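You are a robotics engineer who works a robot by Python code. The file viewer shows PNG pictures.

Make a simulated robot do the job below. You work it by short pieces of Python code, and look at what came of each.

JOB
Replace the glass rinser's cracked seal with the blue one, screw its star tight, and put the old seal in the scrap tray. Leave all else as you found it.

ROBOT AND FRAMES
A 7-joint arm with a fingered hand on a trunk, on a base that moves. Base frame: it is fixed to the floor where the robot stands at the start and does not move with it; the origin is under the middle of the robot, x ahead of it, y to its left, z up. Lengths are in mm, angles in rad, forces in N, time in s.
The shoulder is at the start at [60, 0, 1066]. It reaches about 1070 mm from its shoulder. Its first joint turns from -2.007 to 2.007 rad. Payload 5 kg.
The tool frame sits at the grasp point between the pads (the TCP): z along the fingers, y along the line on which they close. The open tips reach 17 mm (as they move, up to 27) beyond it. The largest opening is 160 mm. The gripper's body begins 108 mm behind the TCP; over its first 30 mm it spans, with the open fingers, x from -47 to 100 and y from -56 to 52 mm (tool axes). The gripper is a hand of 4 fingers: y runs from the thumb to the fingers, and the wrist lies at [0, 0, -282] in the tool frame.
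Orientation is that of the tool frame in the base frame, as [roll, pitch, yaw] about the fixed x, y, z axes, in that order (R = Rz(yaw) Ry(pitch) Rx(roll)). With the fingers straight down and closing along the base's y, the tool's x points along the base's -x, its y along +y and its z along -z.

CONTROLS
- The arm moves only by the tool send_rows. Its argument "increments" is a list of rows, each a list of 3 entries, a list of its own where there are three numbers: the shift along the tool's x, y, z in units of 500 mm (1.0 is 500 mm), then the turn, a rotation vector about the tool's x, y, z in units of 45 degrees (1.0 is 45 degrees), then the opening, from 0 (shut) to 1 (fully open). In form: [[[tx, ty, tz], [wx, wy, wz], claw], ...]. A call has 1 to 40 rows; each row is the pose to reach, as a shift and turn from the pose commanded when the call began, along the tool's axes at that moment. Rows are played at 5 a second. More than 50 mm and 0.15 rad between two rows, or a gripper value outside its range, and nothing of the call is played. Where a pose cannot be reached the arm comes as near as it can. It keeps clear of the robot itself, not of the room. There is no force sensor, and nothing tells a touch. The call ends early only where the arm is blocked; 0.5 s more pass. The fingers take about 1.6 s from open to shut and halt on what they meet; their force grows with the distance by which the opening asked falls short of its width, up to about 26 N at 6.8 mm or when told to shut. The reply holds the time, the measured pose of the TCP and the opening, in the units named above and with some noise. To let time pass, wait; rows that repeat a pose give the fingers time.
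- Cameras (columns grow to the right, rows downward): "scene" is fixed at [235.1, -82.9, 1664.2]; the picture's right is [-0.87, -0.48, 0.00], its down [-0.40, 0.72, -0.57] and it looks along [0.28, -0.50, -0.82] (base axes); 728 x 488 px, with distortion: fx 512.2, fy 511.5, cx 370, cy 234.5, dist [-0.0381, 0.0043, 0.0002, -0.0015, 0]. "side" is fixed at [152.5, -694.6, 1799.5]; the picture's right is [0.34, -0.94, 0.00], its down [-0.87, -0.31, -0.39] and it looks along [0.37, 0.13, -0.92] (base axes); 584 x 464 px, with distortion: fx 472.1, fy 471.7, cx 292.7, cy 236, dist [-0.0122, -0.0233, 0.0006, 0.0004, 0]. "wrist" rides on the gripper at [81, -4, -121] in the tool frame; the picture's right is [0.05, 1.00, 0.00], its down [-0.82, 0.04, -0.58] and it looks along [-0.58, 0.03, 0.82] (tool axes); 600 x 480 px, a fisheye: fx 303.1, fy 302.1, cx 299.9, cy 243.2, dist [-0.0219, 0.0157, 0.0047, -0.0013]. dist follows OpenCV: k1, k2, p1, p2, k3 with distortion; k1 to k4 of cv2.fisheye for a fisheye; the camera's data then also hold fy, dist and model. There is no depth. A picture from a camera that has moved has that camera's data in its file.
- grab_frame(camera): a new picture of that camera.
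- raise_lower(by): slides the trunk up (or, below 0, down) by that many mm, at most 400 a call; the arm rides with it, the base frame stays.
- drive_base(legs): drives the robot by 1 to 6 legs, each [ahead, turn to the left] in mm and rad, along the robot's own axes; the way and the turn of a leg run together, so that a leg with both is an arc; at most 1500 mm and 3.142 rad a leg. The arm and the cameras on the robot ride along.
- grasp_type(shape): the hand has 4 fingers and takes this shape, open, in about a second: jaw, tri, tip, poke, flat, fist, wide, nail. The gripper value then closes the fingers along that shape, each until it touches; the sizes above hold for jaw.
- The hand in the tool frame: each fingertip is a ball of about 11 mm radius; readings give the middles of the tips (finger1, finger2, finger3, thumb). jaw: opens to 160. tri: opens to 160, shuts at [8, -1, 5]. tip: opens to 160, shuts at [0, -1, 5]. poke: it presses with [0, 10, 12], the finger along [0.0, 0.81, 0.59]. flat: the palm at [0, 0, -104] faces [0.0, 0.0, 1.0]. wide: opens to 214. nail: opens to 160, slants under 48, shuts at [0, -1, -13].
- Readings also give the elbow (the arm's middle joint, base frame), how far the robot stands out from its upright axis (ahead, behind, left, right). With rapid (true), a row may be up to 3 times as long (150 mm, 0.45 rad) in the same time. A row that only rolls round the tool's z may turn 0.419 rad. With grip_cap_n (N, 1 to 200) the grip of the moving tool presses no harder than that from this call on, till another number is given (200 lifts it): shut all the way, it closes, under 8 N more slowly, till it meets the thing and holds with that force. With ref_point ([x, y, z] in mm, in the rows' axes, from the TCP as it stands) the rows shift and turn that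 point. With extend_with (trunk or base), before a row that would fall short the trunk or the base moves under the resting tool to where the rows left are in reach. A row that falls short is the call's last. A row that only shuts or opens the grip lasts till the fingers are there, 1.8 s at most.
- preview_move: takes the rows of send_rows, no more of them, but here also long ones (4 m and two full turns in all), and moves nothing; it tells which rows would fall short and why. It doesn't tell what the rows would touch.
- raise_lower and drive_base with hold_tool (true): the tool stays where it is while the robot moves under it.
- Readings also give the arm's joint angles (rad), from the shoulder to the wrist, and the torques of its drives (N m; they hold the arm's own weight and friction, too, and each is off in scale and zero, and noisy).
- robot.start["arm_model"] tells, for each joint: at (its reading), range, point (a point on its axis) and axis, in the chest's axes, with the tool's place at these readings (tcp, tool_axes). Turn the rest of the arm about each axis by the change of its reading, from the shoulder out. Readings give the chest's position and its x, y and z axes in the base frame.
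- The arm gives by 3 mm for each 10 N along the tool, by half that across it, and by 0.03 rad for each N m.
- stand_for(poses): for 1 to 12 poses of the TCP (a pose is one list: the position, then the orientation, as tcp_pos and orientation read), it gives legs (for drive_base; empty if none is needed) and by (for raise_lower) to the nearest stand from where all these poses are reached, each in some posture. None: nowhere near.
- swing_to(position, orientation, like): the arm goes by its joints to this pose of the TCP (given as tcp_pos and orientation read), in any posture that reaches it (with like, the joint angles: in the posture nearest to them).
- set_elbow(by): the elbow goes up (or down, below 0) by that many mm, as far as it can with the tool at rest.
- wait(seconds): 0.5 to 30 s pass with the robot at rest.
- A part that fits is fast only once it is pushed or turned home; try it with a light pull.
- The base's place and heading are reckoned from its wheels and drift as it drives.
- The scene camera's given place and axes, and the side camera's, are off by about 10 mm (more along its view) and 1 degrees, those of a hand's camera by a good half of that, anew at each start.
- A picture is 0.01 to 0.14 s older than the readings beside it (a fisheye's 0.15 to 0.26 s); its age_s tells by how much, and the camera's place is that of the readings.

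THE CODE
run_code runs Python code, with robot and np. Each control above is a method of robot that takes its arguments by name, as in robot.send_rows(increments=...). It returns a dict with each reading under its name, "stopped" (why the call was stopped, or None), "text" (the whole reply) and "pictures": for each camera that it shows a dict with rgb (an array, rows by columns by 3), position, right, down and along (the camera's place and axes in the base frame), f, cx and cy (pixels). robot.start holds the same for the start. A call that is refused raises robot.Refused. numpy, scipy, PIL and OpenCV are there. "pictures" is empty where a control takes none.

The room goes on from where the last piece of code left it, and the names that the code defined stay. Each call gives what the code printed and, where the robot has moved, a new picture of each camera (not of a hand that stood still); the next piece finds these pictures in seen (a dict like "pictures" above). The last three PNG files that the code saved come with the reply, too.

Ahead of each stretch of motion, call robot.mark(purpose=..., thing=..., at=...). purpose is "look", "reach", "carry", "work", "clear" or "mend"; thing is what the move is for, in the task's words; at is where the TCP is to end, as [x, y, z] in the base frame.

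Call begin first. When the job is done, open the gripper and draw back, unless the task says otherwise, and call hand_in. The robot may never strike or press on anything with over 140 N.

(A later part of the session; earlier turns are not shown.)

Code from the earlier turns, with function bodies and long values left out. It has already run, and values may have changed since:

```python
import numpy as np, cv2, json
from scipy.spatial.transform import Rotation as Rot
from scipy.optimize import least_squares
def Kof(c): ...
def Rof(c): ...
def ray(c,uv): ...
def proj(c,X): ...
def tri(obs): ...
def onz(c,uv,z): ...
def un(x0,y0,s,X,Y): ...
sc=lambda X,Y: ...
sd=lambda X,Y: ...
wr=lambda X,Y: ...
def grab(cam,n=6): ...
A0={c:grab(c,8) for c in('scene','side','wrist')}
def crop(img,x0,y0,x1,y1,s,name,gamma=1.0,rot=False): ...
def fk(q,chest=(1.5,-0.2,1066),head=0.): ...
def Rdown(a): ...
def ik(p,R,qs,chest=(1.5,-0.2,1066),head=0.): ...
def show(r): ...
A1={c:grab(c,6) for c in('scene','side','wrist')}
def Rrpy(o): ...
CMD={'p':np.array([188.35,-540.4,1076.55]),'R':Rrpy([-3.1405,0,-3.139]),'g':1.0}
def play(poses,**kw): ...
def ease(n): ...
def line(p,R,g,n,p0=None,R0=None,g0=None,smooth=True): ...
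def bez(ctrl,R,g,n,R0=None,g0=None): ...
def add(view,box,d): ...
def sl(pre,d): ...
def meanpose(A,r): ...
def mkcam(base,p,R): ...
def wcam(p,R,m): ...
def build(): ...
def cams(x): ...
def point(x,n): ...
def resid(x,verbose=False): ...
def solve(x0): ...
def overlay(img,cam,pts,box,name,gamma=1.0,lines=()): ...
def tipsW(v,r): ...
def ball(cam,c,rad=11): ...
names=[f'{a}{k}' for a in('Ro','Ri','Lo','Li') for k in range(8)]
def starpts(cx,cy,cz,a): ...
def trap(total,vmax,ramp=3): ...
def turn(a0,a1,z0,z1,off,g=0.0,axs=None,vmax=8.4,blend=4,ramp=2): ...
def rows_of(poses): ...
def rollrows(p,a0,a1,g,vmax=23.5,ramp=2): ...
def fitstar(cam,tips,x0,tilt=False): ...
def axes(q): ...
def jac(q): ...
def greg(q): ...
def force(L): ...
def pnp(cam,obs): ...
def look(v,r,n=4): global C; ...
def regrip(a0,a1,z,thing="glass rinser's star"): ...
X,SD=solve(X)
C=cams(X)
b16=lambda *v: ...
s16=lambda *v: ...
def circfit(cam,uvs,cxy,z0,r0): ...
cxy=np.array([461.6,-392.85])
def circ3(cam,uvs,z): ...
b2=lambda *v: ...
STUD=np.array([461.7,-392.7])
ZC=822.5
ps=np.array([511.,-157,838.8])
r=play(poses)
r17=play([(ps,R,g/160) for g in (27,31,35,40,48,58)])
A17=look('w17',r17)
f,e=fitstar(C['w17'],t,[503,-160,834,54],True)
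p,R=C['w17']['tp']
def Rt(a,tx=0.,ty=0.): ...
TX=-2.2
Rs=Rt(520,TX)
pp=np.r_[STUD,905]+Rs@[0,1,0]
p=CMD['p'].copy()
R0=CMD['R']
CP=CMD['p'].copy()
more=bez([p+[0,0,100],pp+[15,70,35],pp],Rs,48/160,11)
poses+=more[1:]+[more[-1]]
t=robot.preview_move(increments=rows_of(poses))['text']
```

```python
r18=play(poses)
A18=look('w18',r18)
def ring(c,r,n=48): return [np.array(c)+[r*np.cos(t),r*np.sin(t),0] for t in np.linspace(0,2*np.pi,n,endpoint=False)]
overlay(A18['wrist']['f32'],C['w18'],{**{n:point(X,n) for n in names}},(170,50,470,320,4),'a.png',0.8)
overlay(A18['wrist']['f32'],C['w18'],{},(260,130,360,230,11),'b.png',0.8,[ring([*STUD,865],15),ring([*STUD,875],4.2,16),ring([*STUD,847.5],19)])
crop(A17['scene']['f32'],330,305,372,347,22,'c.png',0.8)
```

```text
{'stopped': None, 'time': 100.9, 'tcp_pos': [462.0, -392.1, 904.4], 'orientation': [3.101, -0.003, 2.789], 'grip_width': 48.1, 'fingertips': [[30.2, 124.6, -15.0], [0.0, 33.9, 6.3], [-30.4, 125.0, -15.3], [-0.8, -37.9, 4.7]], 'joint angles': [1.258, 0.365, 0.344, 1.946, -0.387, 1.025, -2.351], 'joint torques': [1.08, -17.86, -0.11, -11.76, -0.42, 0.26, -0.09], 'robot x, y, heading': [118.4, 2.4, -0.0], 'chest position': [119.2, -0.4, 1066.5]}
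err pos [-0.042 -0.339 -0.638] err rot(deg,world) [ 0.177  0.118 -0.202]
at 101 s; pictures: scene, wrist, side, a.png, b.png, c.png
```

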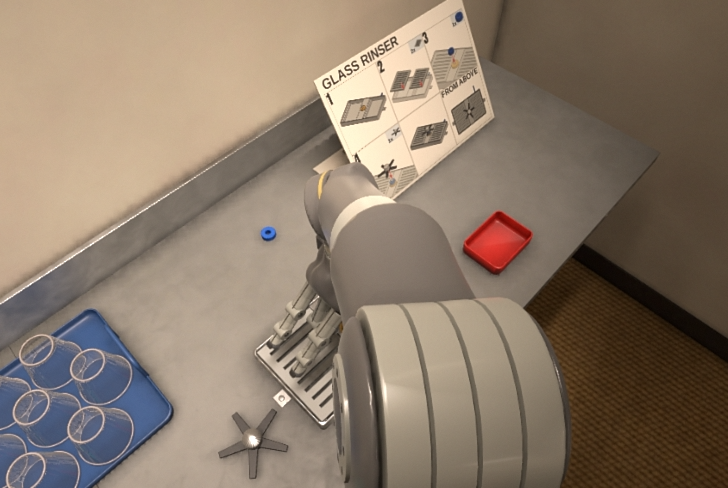

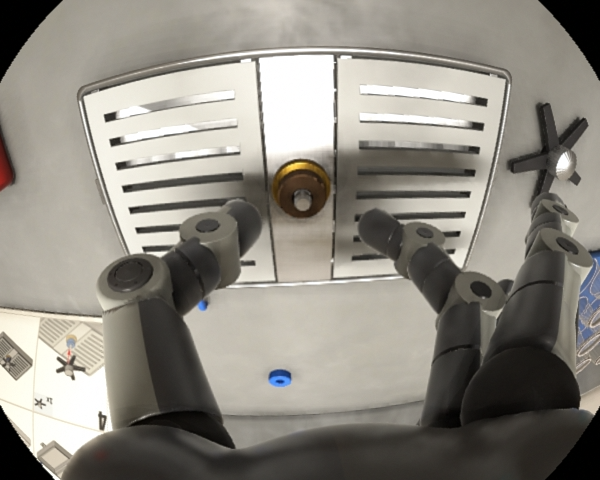

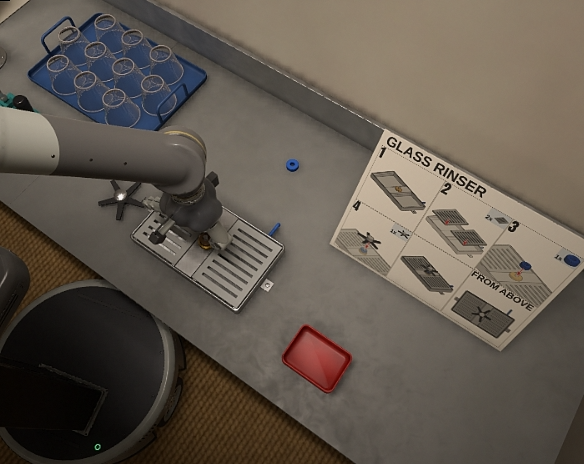

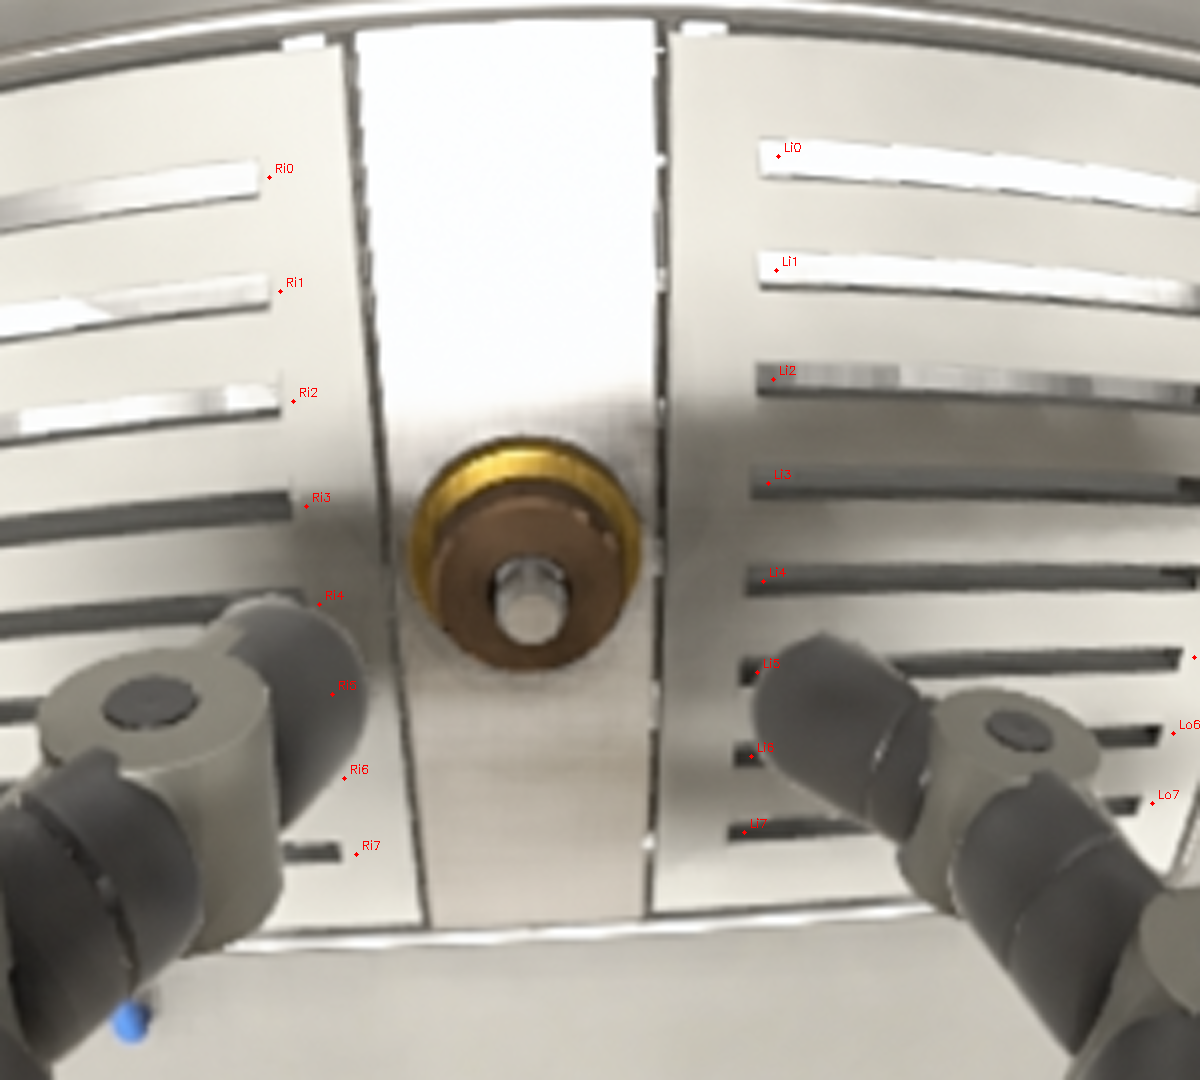

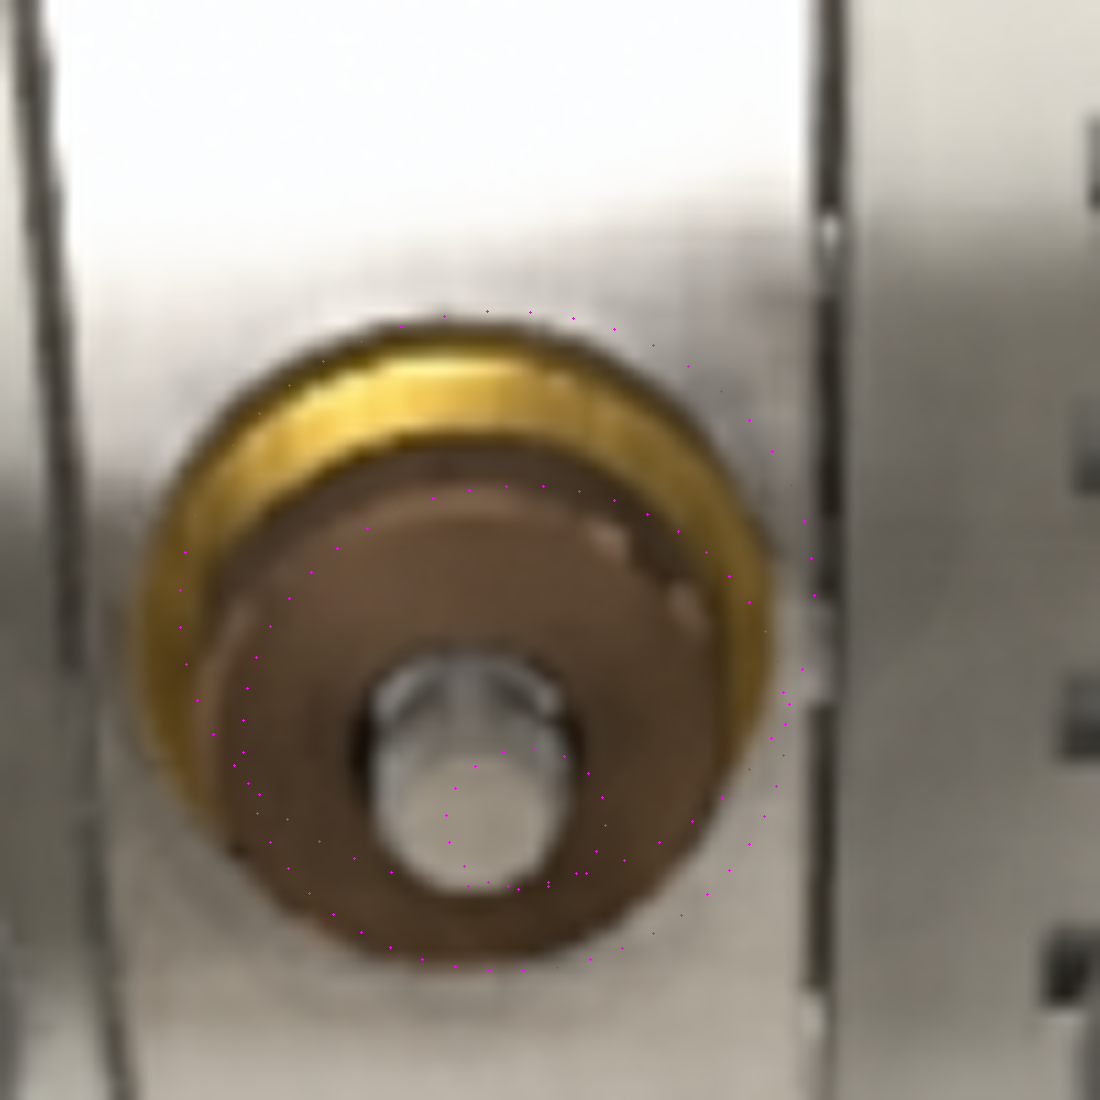

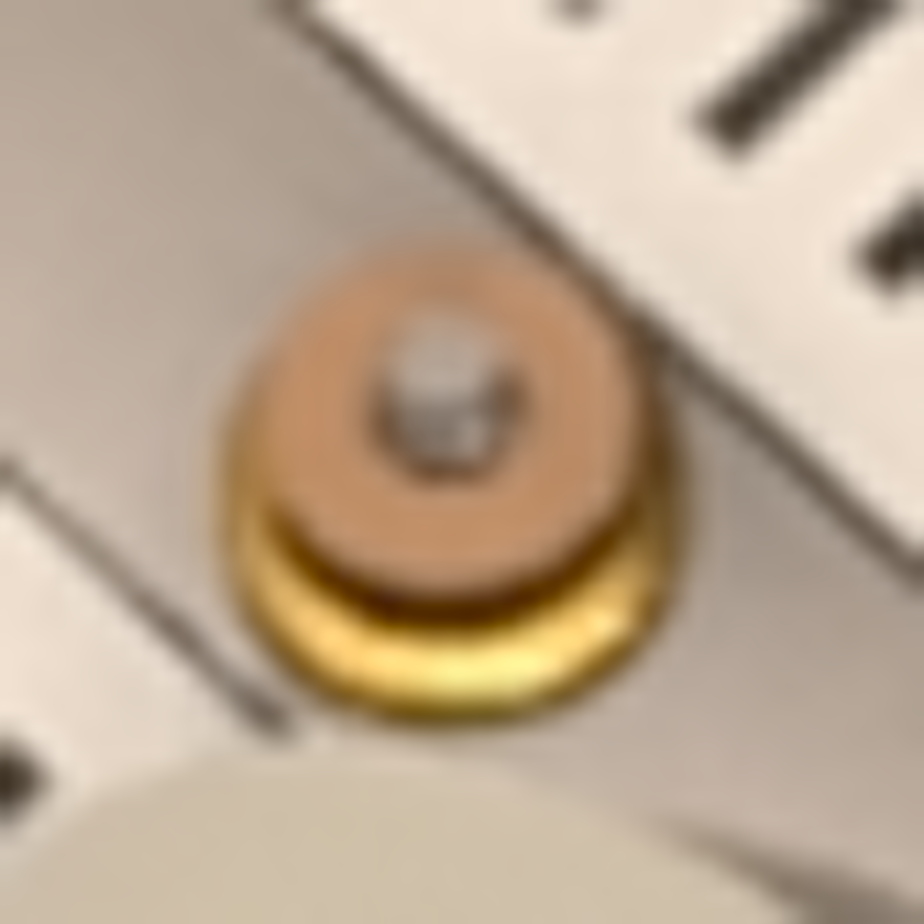

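```python
pg=np.r_[STUD,867.5]+Rs@[0,1.2,0]
poses=line(pg,Rs,44/160,5); poses+=[poses[-1]]*2
r19=play(poses); print(force(r19))
A19=look('w19',r19)
overlay(A19['wrist']['f32'],C['w19'],{**{n:point(X,n) for n in names}},(170,50,470,320,4),'a.png',0.8)
overlay(A19['wrist']['f32'],C['w19'],{},(220,160,410,280,6),'b.png',0.7,[ring([*STUD,865],15),ring([*STUD,875],4.2,16),ring([*STUD,847.5],19)]+[ball(C['w19'],t) for t in tipsW('w19',r19)])
```

```text
{'stopped': None, 'time': 102.7, 'tcp_pos': [462.3, -392.3, 867.8], 'orientation': [3.102, 0.0, 2.787], 'grip_width': 45.1, 'fingertips': [[30.2, 124.6, -15.0], [-0.1, 31.2, 5.8], [-30.5, 116.9, -8.1], [0.3, -35.1, 4.4]], 'joint angles': [1.241, 0.428, 0.328, 1.97, -0.386, 0.925, -2.299], 'joint torques': [0.54, -19.12, 0.38, -11.01, -0.38, 0.25, -0.14], 'robot x, y, heading': [118.4, 2.4, -0.0], 'chest position': [119.1, -0.2, 1066.5]}
err pos [ 0.19  -0.727  0.254] err rot(deg,world) [ 0.064 -0.024 -0.317]
[0.201 0.409 0.535 0.01 ]
at 103 s; pictures: scene, wrist, side, a.png, b.png
```

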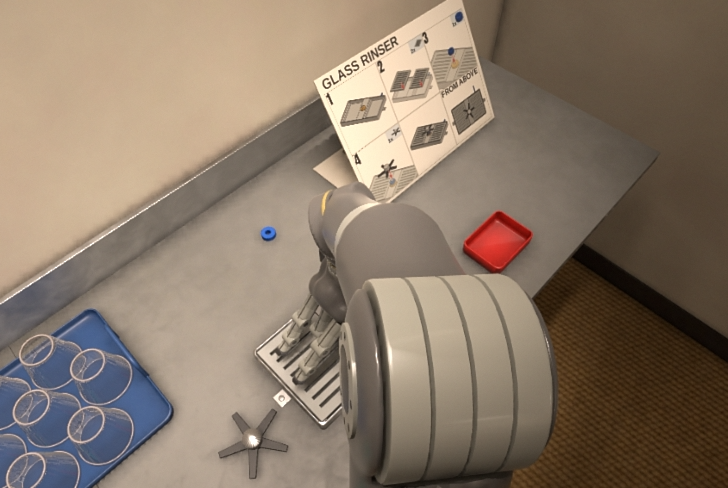

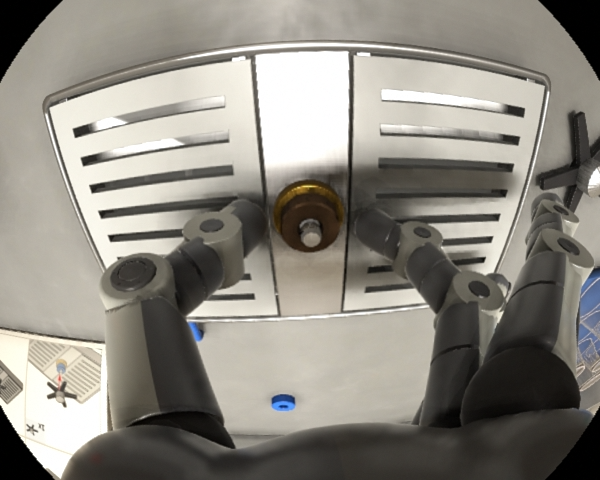

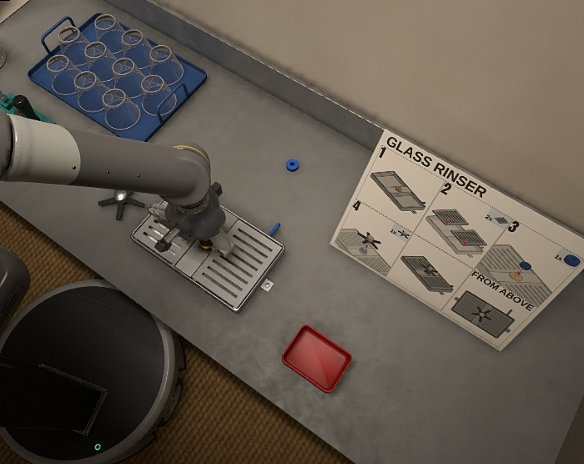

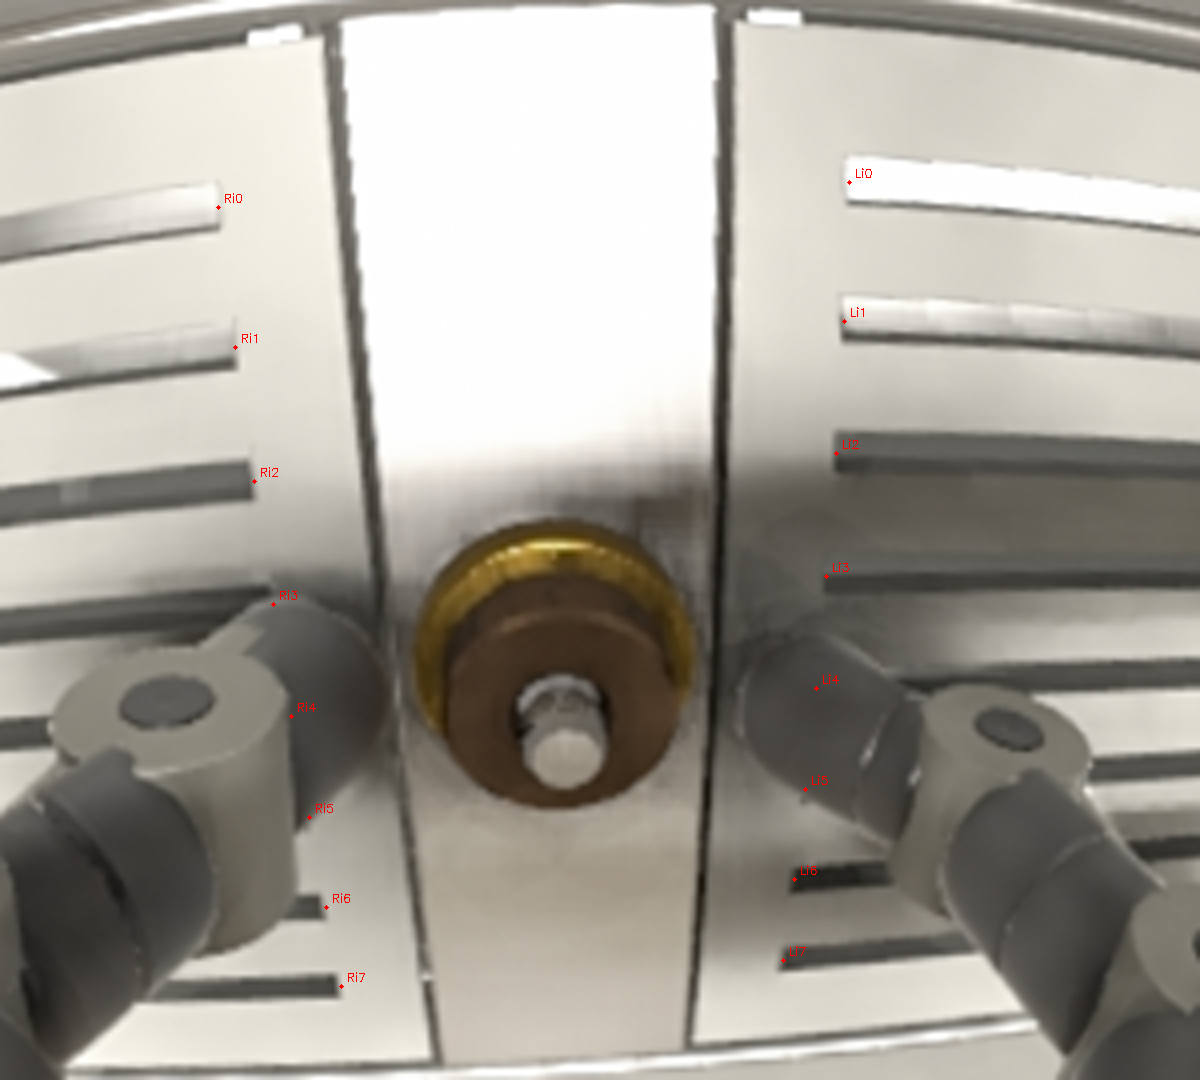

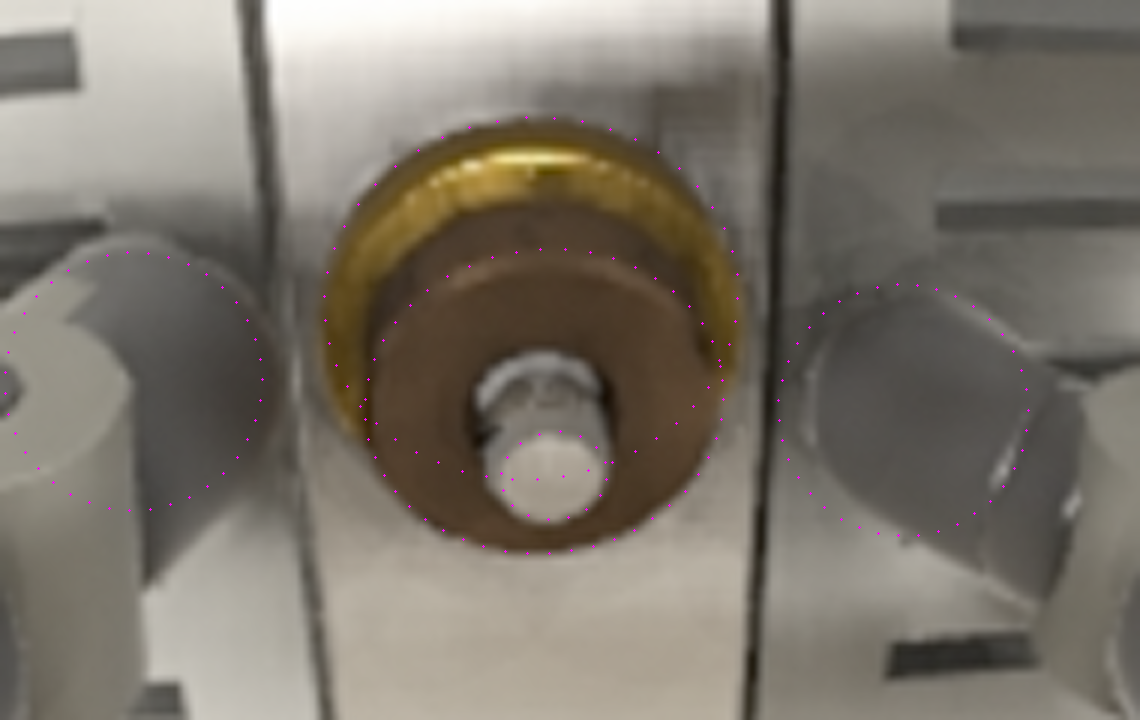

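```python
add('w19',(170,50,4),{**sl('Ri',{0:(220,205),1:(236,345),2:(253,479),6:(325,906),7:(340,984)}),**sl('Li',{0:(846,180),1:(842,319),2:(835,451),6:(792,879),7:(781,959)})})
pg=pg+[0,0,-0.7]
poses=[(pg,Rs,44/160),(pg,Rs,0.0)]
r=play(poses,grip_cap_n=8); print(force(r))
assert 24<r['grip_width']<33
robot.mark(purpose='carry',thing='cracked old seal',at=[305,-695,850])
poses=[(pg+[0,0,z],Rs,0) for z in (2,6,12,19,26,32,35,35)]
r20=play(poses); print(force(r20))
A20=look('w20',r20)
overlay(A20['wrist']['f32'],C['w20'],{},(220,130,410,280,6),'b.png',0.7,[ball(C['w20'],t) for t in tipsW('w20',r20)])
```

```text
{'stopped': None, 'time': 104.4, 'tcp_pos': [462.4, -391.6, 866.6], 'orientation': [3.102, 0.0, 2.787], 'grip_width': 26.8, 'fingertips': [[29.6, 114.7, -6.0], [-0.3, 21.3, 5.6], [-29.7, 113.8, -7.2], [0.6, -26.2, 3.8]], 'joint angles': [1.241, 0.428, 0.326, 1.97, -0.386, 0.923, -2.299], 'joint torques': [0.97, -18.43, 0.14, -10.72, -0.45, 0.33, -0.14], 'robot x, y, heading': [118.4, 2.4, -0.0], 'chest position': [119.0, -0.2, 1066.5]}
err pos [ 0.29  -0.027 -0.246] err rot(deg,world) [ 0.064 -0.024 -0.317]
[-0.369  0.394 -0.429  0.006]
{'stopped': None, 'time': 106.2, 'tcp_pos': [464.7, -391.6, 903.8], 'orientation': [3.102, 0.0, 2.787], 'grip_width': 26.9, 'fingertips': [[30.0, 95.3, 5.1], [-0.3, 21.3, 5.6], [-30.1, 95.2, 3.7], [0.6, -26.2, 3.8]], 'joint angles': [1.25, 0.368, 0.339, 1.948, -0.386, 1.018, -2.346], 'joint torques': [0.39, -17.67, 0.08, -11.95, -0.45, 0.32, -0.15], 'robot x, y, heading': [118.4, 2.4, -0.0], 'chest position': [119.0, -0.2, 1066.5]}
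err pos [ 2.59  -0.027  1.954] err rot(deg,world) [ 0.064 -0.024 -0.317]
[0.099 0.384 0.305 0.021]
at 106 s; pictures: scene, wrist, side, b.png
```

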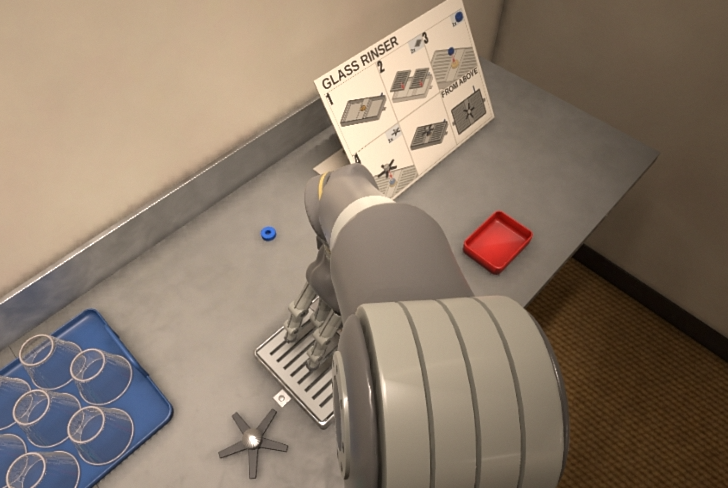

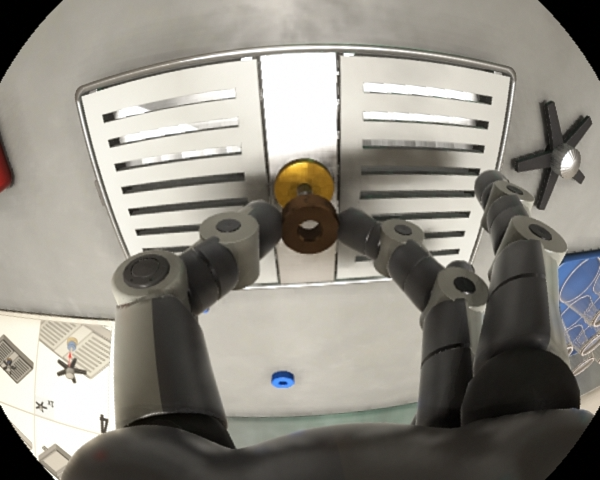

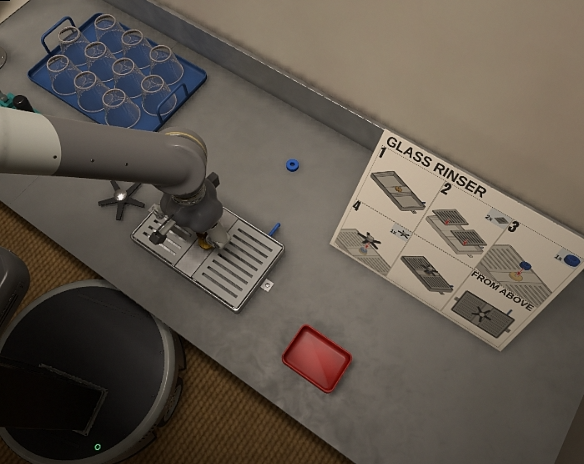

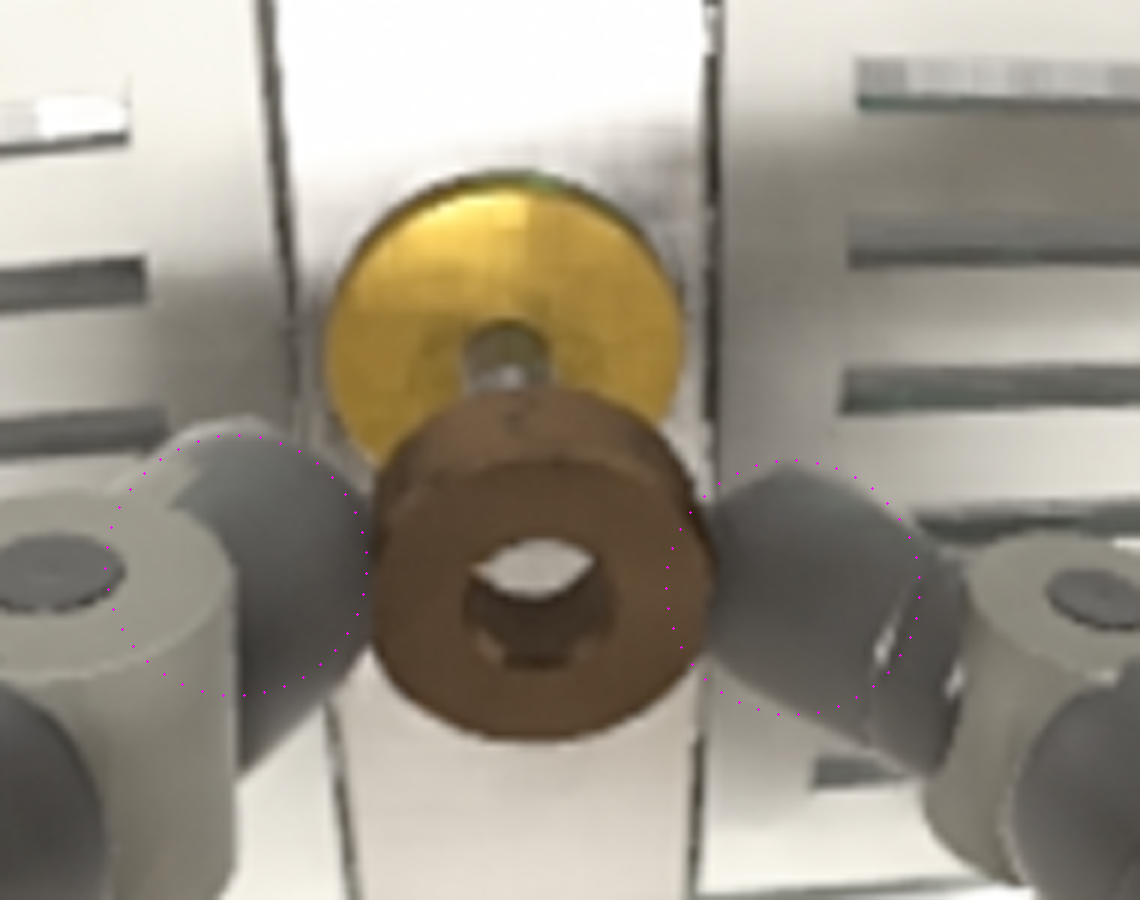

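```python
X,SD=solve(X); C=cams(X); print(X['mount'],X['rin'][:3],X['pt_seal'])
crop(A0['scene']['f32'],450,200,545,285,10,'a.png',0.8)
crop(A0['side']['f32'],270,315,365,400,10,'b.png',0.7)
crop(A1['wrist']['f32'],140,160,245,255,9,'c.png',1)
```

```text
[-1.39  -5.257 -4.645  0.002  0.007  0.001] [ 461.642 -392.759  847.474] [ 720.739 -499.554  832.602]
at 106 s; pictures: a.png, b.png, c.png
```

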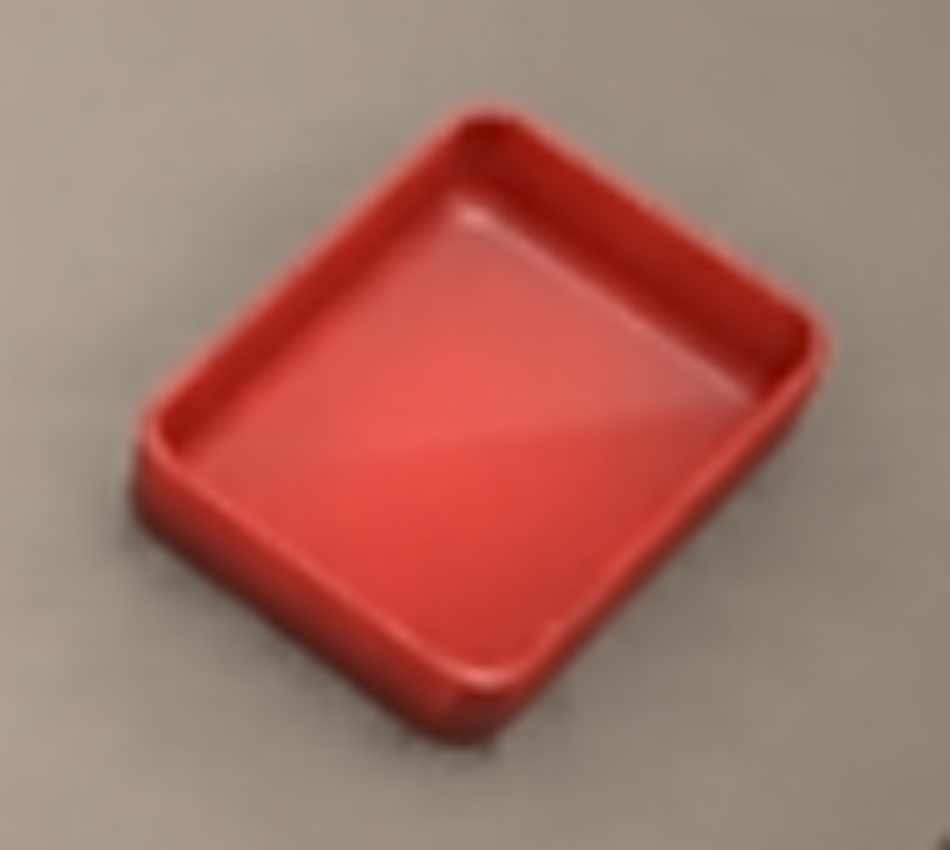

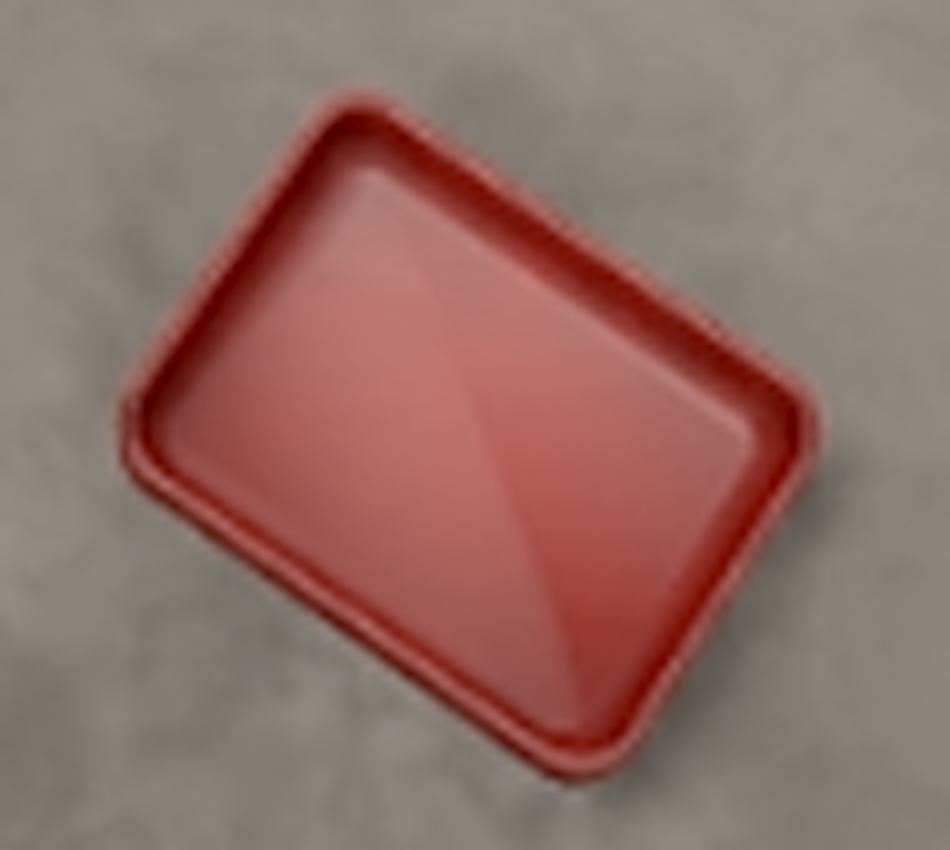

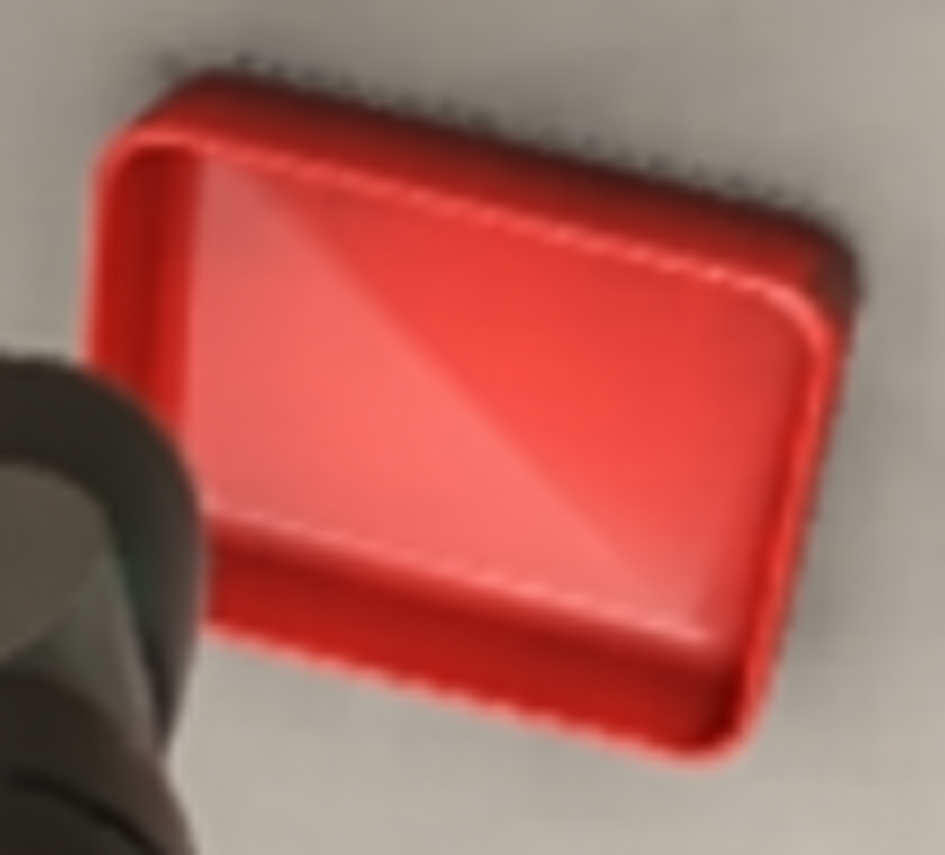

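```python
a=lambda *v:un(450,200,10,*v); b=lambda *v:un(270,315,10,*v); c=lambda *v:un(140,160,9,*v)
TC=[tri([(C['scene'],a(150,430)),(C['side'],b(355,100)),(C['w1'],c(730,750))]),tri([(C['scene'],a(490,108)),(C['side'],b(812,420))]),
    tri([(C['scene'],a(822,345)),(C['side'],b(585,767)),(C['w1'],c(125,152))]),tri([(C['scene'],a(482,680)),(C['side'],b(133,445)),(C['w1'],c(805,310))])]
for t in TC: print(t)
TRAY=np.mean([t[0] for t in TC],0); print(TRAY, np.linalg.norm(TC[0][0]-TC[1][0]),np.linalg.norm(TC[1][0]-TC[2][0]), np.degrees(np.arctan2(*(TC[0][0]-TC[1][0])[1::-1])))
```

```text
(array([ 359.184, -654.504,  850.06 ]), [0.8, 0.2, 1.0])
(array([ 329.539, -760.574,  852.525]), [0.9, 0.9])
(array([ 251.585, -738.384,  852.46 ]), [1.3, 0.5, 1.5])
(array([ 281.115, -635.644,  846.243]), [1.0, 1.1, 0.5])
[ 305.356 -697.277  850.322] 110.16252148853626 81.05129100134305 74.3852663728342
at 106 s; pictures: none, as the robot has not moved
```

```python
ct=wcam(np.zeros(3),np.eye(3),X['mount'])
def onx(uv,x):
    o,d=ray(ct,uv); return o+d*(x-o[0])/d[0]
for n,uv in {'fk1':(402,229),'fk1 out':(419,233),'fk2':(464,285),'tk1':(228,225),'tk1out':(200,229),'tk2':(141,269)}.items(): print(n,onx(uv,12),onx(uv,15))
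Rtr=Rt(519,TX); ptr=np.array([305,-697,850.])
p=CMD['p'].copy()
poses=bez([p+[-20,-50,20],(305,-690,935),ptr],Rtr,0,13)
print(np.array([q[0] for q in poses]).round(0)); print(robot.preview_move(increments=rows_of(poses))['text'])
print(ik(ptr,Rtr,np.array(r20['joint angles']),(119,0,1066.5)))
```

```text
fk1 [ 12.     40.569 -13.51 ] [ 15.     38.37  -18.463]
fk1 out [ 12.     48.345 -16.15 ] [ 15.     45.803 -20.986]
fk2 [ 12.     56.133 -51.481] [ 15.     53.249 -54.761]
tk1 [ 12.    -37.056 -16.68 ] [ 15.    -35.836 -21.492]
tk1out [ 12.    -48.719 -20.638] [ 15.    -46.985 -25.276]
tk2 [ 12.    -64.677 -49.081] [ 15.    -62.241 -52.466]
[[ 460. -397.  904.]
 [ 453. -412.  908.]
 [ 441. -436.  912.]
 [ 426. -465.  915.]
 [ 408. -500.  916.]
 [ 389. -536.  916.]
 [ 369. -574.  914.]
 [ 350. -610.  909.]
 [ 332. -643.  901.]
 [ 318. -671.  888.]
 [ 308. -689.  871.]
 [ 305. -696.  856.]
 [ 305. -697.  850.]]
every row is in reach
fingertips at the last pose, as now bent (base frame): [[311.0, -597.0, 849.0], [313.0, -676.0, 845.0], [367.0, -619.0, 850.0], [296.0, -721.0, 845.0]]
(array([ 1.499,  0.979,  0.204,  1.012, -0.565,  1.418, -2.93 ]), np.float64(0.004271780981000561))
at 106 s; pictures: scene, wrist, side
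```

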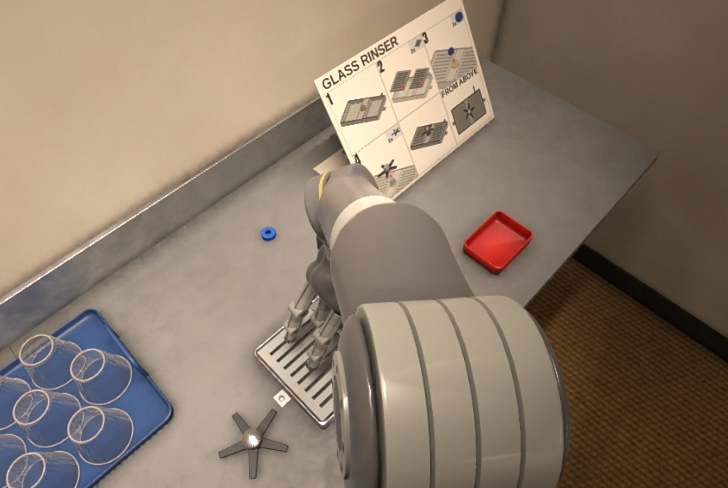

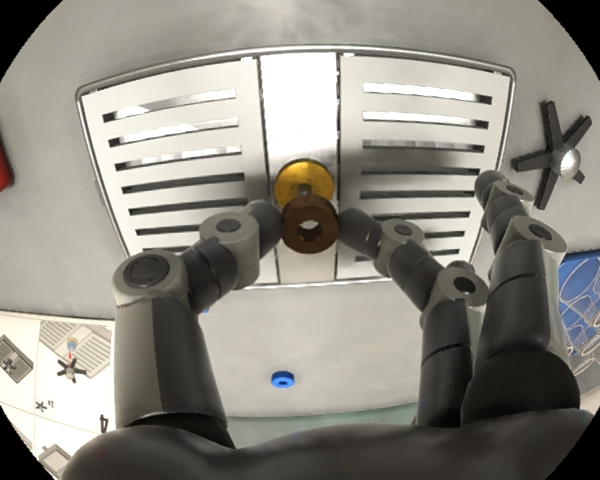

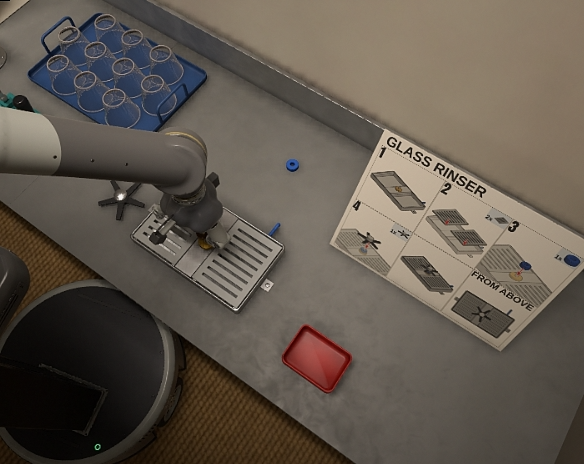

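```python
Rtr=Rt(513,TX); ptr=np.array([305,-697,846.5])
robot.mark(purpose='carry',thing='cracked old seal',at=[305,-697,847])
poses=bez([p+[-20,-50,20],(305,-693,940),ptr],Rtr,0,14); poses.append(poses[-1])
r=play(poses); print(force(r)); assert r['stopped'] is None
robot.mark(purpose='clear',thing='cracked old seal',at=[320,-680,915])
poses=[(ptr,Rtr,37/160)]+[(ptr+d,Rtr,g/160) for d,g in (([0,0,6],37),([0,0,22],38),([3,2,44],42),([10,7,61],48),([15,11,68],50))]
r21=play(poses)
A21=look('w21',r21)
crop(A21['wrist']['f32'],170,50,470,320,4,'a.png',0.8)
```

```text
{'stopped': None, 'time': 109.6, 'tcp_pos': [305.6, -698.2, 846.0], 'orientation': [3.102, 0.003, 2.669], 'grip_width': 26.9, 'fingertips': [[30.0, 95.3, 5.1], [0.4, 21.5, 6.5], [-30.1, 95.2, 3.7], [0.6, -26.2, 3.8]], 'joint angles': [1.485, 0.977, 0.169, 1.019, -0.522, 1.4, -2.836], 'joint torques': [0.75, -30.87, 0.2, -13.3, -0.54, 0.33, -0.16], 'robot x, y, heading': [118.4, 2.4, -0.0], 'chest position': [119.1, -0.5, 1066.5]}
err pos [ 0.6 -1.2 -0.5] err rot(deg,world) [-0.017 -0.184 -0.077]
[-0.156  0.57   0.122  0.035]
{'stopped': None, 'time': 111.9, 'tcp_pos': [320.2, -685.7, 914.9], 'orientation': [3.102, 0.003, 2.669], 'grip_width': 50.0, 'fingertips': [[30.6, 125.7, -16.0], [-0.2, 34.9, 6.3], [-30.4, 123.4, -14.3], [-0.2, -38.3, 4.5]], 'joint angles': [1.463, 0.88, 0.164, 1.021, -0.546, 1.517, -2.864], 'joint torques': [0.99, -29.76, -0.16, -13.62, -0.34, 0.36, -0.17], 'robot x, y, heading': [118.4, 2.4, -0.0], 'chest position': [119.0, -0.4, 1066.5]}
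err pos [0.2 0.3 0.4] err rot(deg,world) [-0.017 -0.184 -0.077]
at 112 s; pictures: scene, wrist, side, a.png
```

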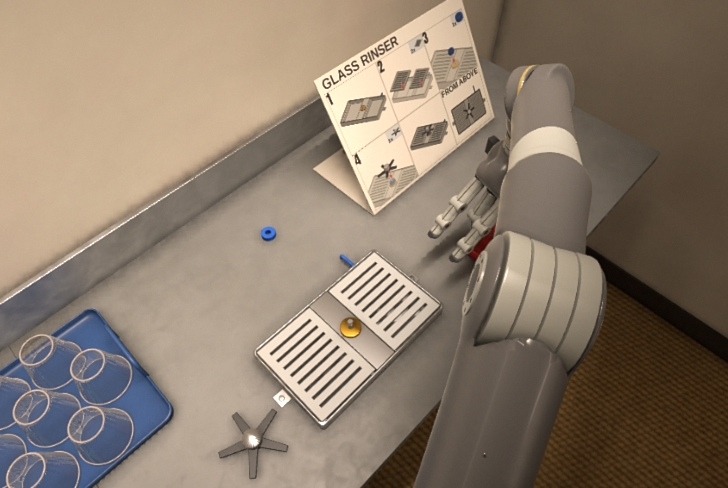

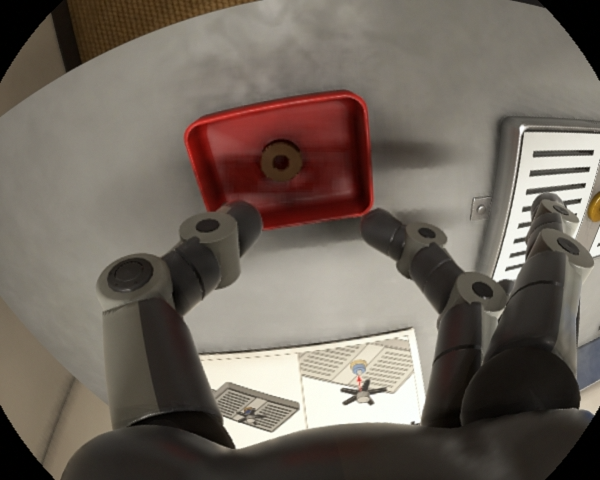

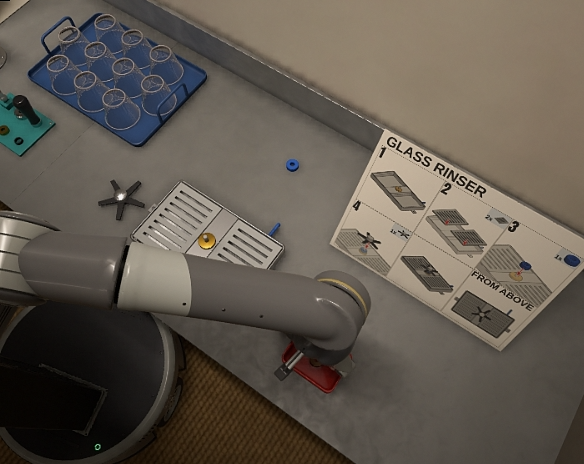

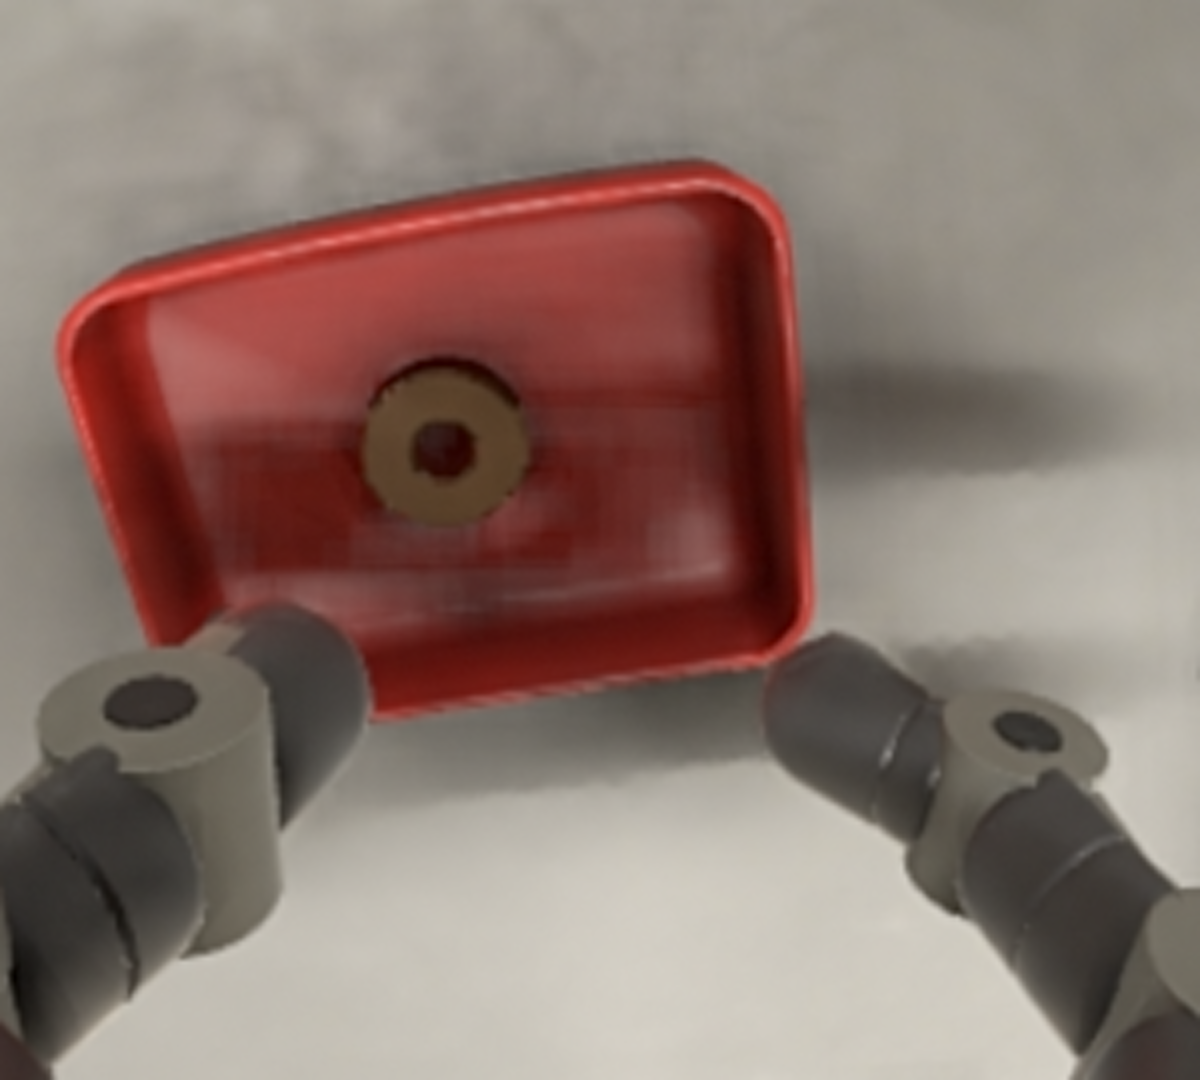

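```python
print('card',onz(C['scene'],(375,214),ZC),onz(C['scene'],(313,169),ZC),tri([(C['scene'],(314,80)),(C['side'],(384,129))]))
BLUE=X['pt_seal'].copy()
robot.mark(purpose='reach',thing='blue seal',at=[721,-500,828])
r=robot.grasp_type(shape='nail'); show(r); CMD['g']=1.0
Rb=Rt(524,0); pb=np.r_[BLUE[:2],868]
poses=bez([(440,-520,935),(700,-480,925),pb],Rb,40/160,16); poses+=[poses[-1]]*2
print(np.array([q[0] for q in poses]).round(0)); print(robot.preview_move(increments=rows_of(poses))['text'])
```

```text
card [ 556.922 -651.071  822.5  ] [ 741.337 -695.544  822.5  ] (array([ 697.803, -683.589, 1088.49 ]), [1.3, 1.3])
{'stopped': None, 'time': 112.8, 'tcp_pos': [320.1, -685.9, 915.0], 'orientation': [3.102, 0.003, 2.669], 'grip_width': 160.3, 'fingertips': [[30.6, 125.7, -16.0], [0.1, 90.7, 7.3], [-30.4, 123.4, -14.3], [-0.3, -89.5, 5.6]], 'joint angles': [1.463, 0.881, 0.164, 1.018, -0.548, 1.518, -2.866], 'joint torques': [0.73, -29.85, -0.03, -13.41, -0.33, 0.23, -0.11], 'robot x, y, heading': [118.4, 2.4, -0.0], 'chest position': [119.0, -0.4, 1066.5]}
[[ 323. -682.  915.]
 [ 332. -670.  916.]
 [ 348. -652.  918.]
 [ 369. -631.  921.]
 [ 396. -608.  923.]
 [ 429. -585.  924.]
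 [ 466. -563.  924.]
 [ 505. -544.  923.]
 [ 546. -527.  921.]
 [ 587. -514.  917.]
 [ 625. -504.  912.]
 [ 659. -498.  904.]
 [ 688. -495.  895.]
 [ 708. -496.  883.]
 [ 719. -498.  873.]
 [ 721. -500.  868.]
 [ 721. -500.  868.]
 [ 721. -500.  868.]]
every row is in reach
fingertips at the last pose, as now bent (base frame): [[727.0, -372.0, 883.0], [746.0, -414.0, 861.0], [784.0, -389.0, 883.0], [696.0, -586.0, 863.0]]
at 113 s; pictures: scene, wrist, side
```

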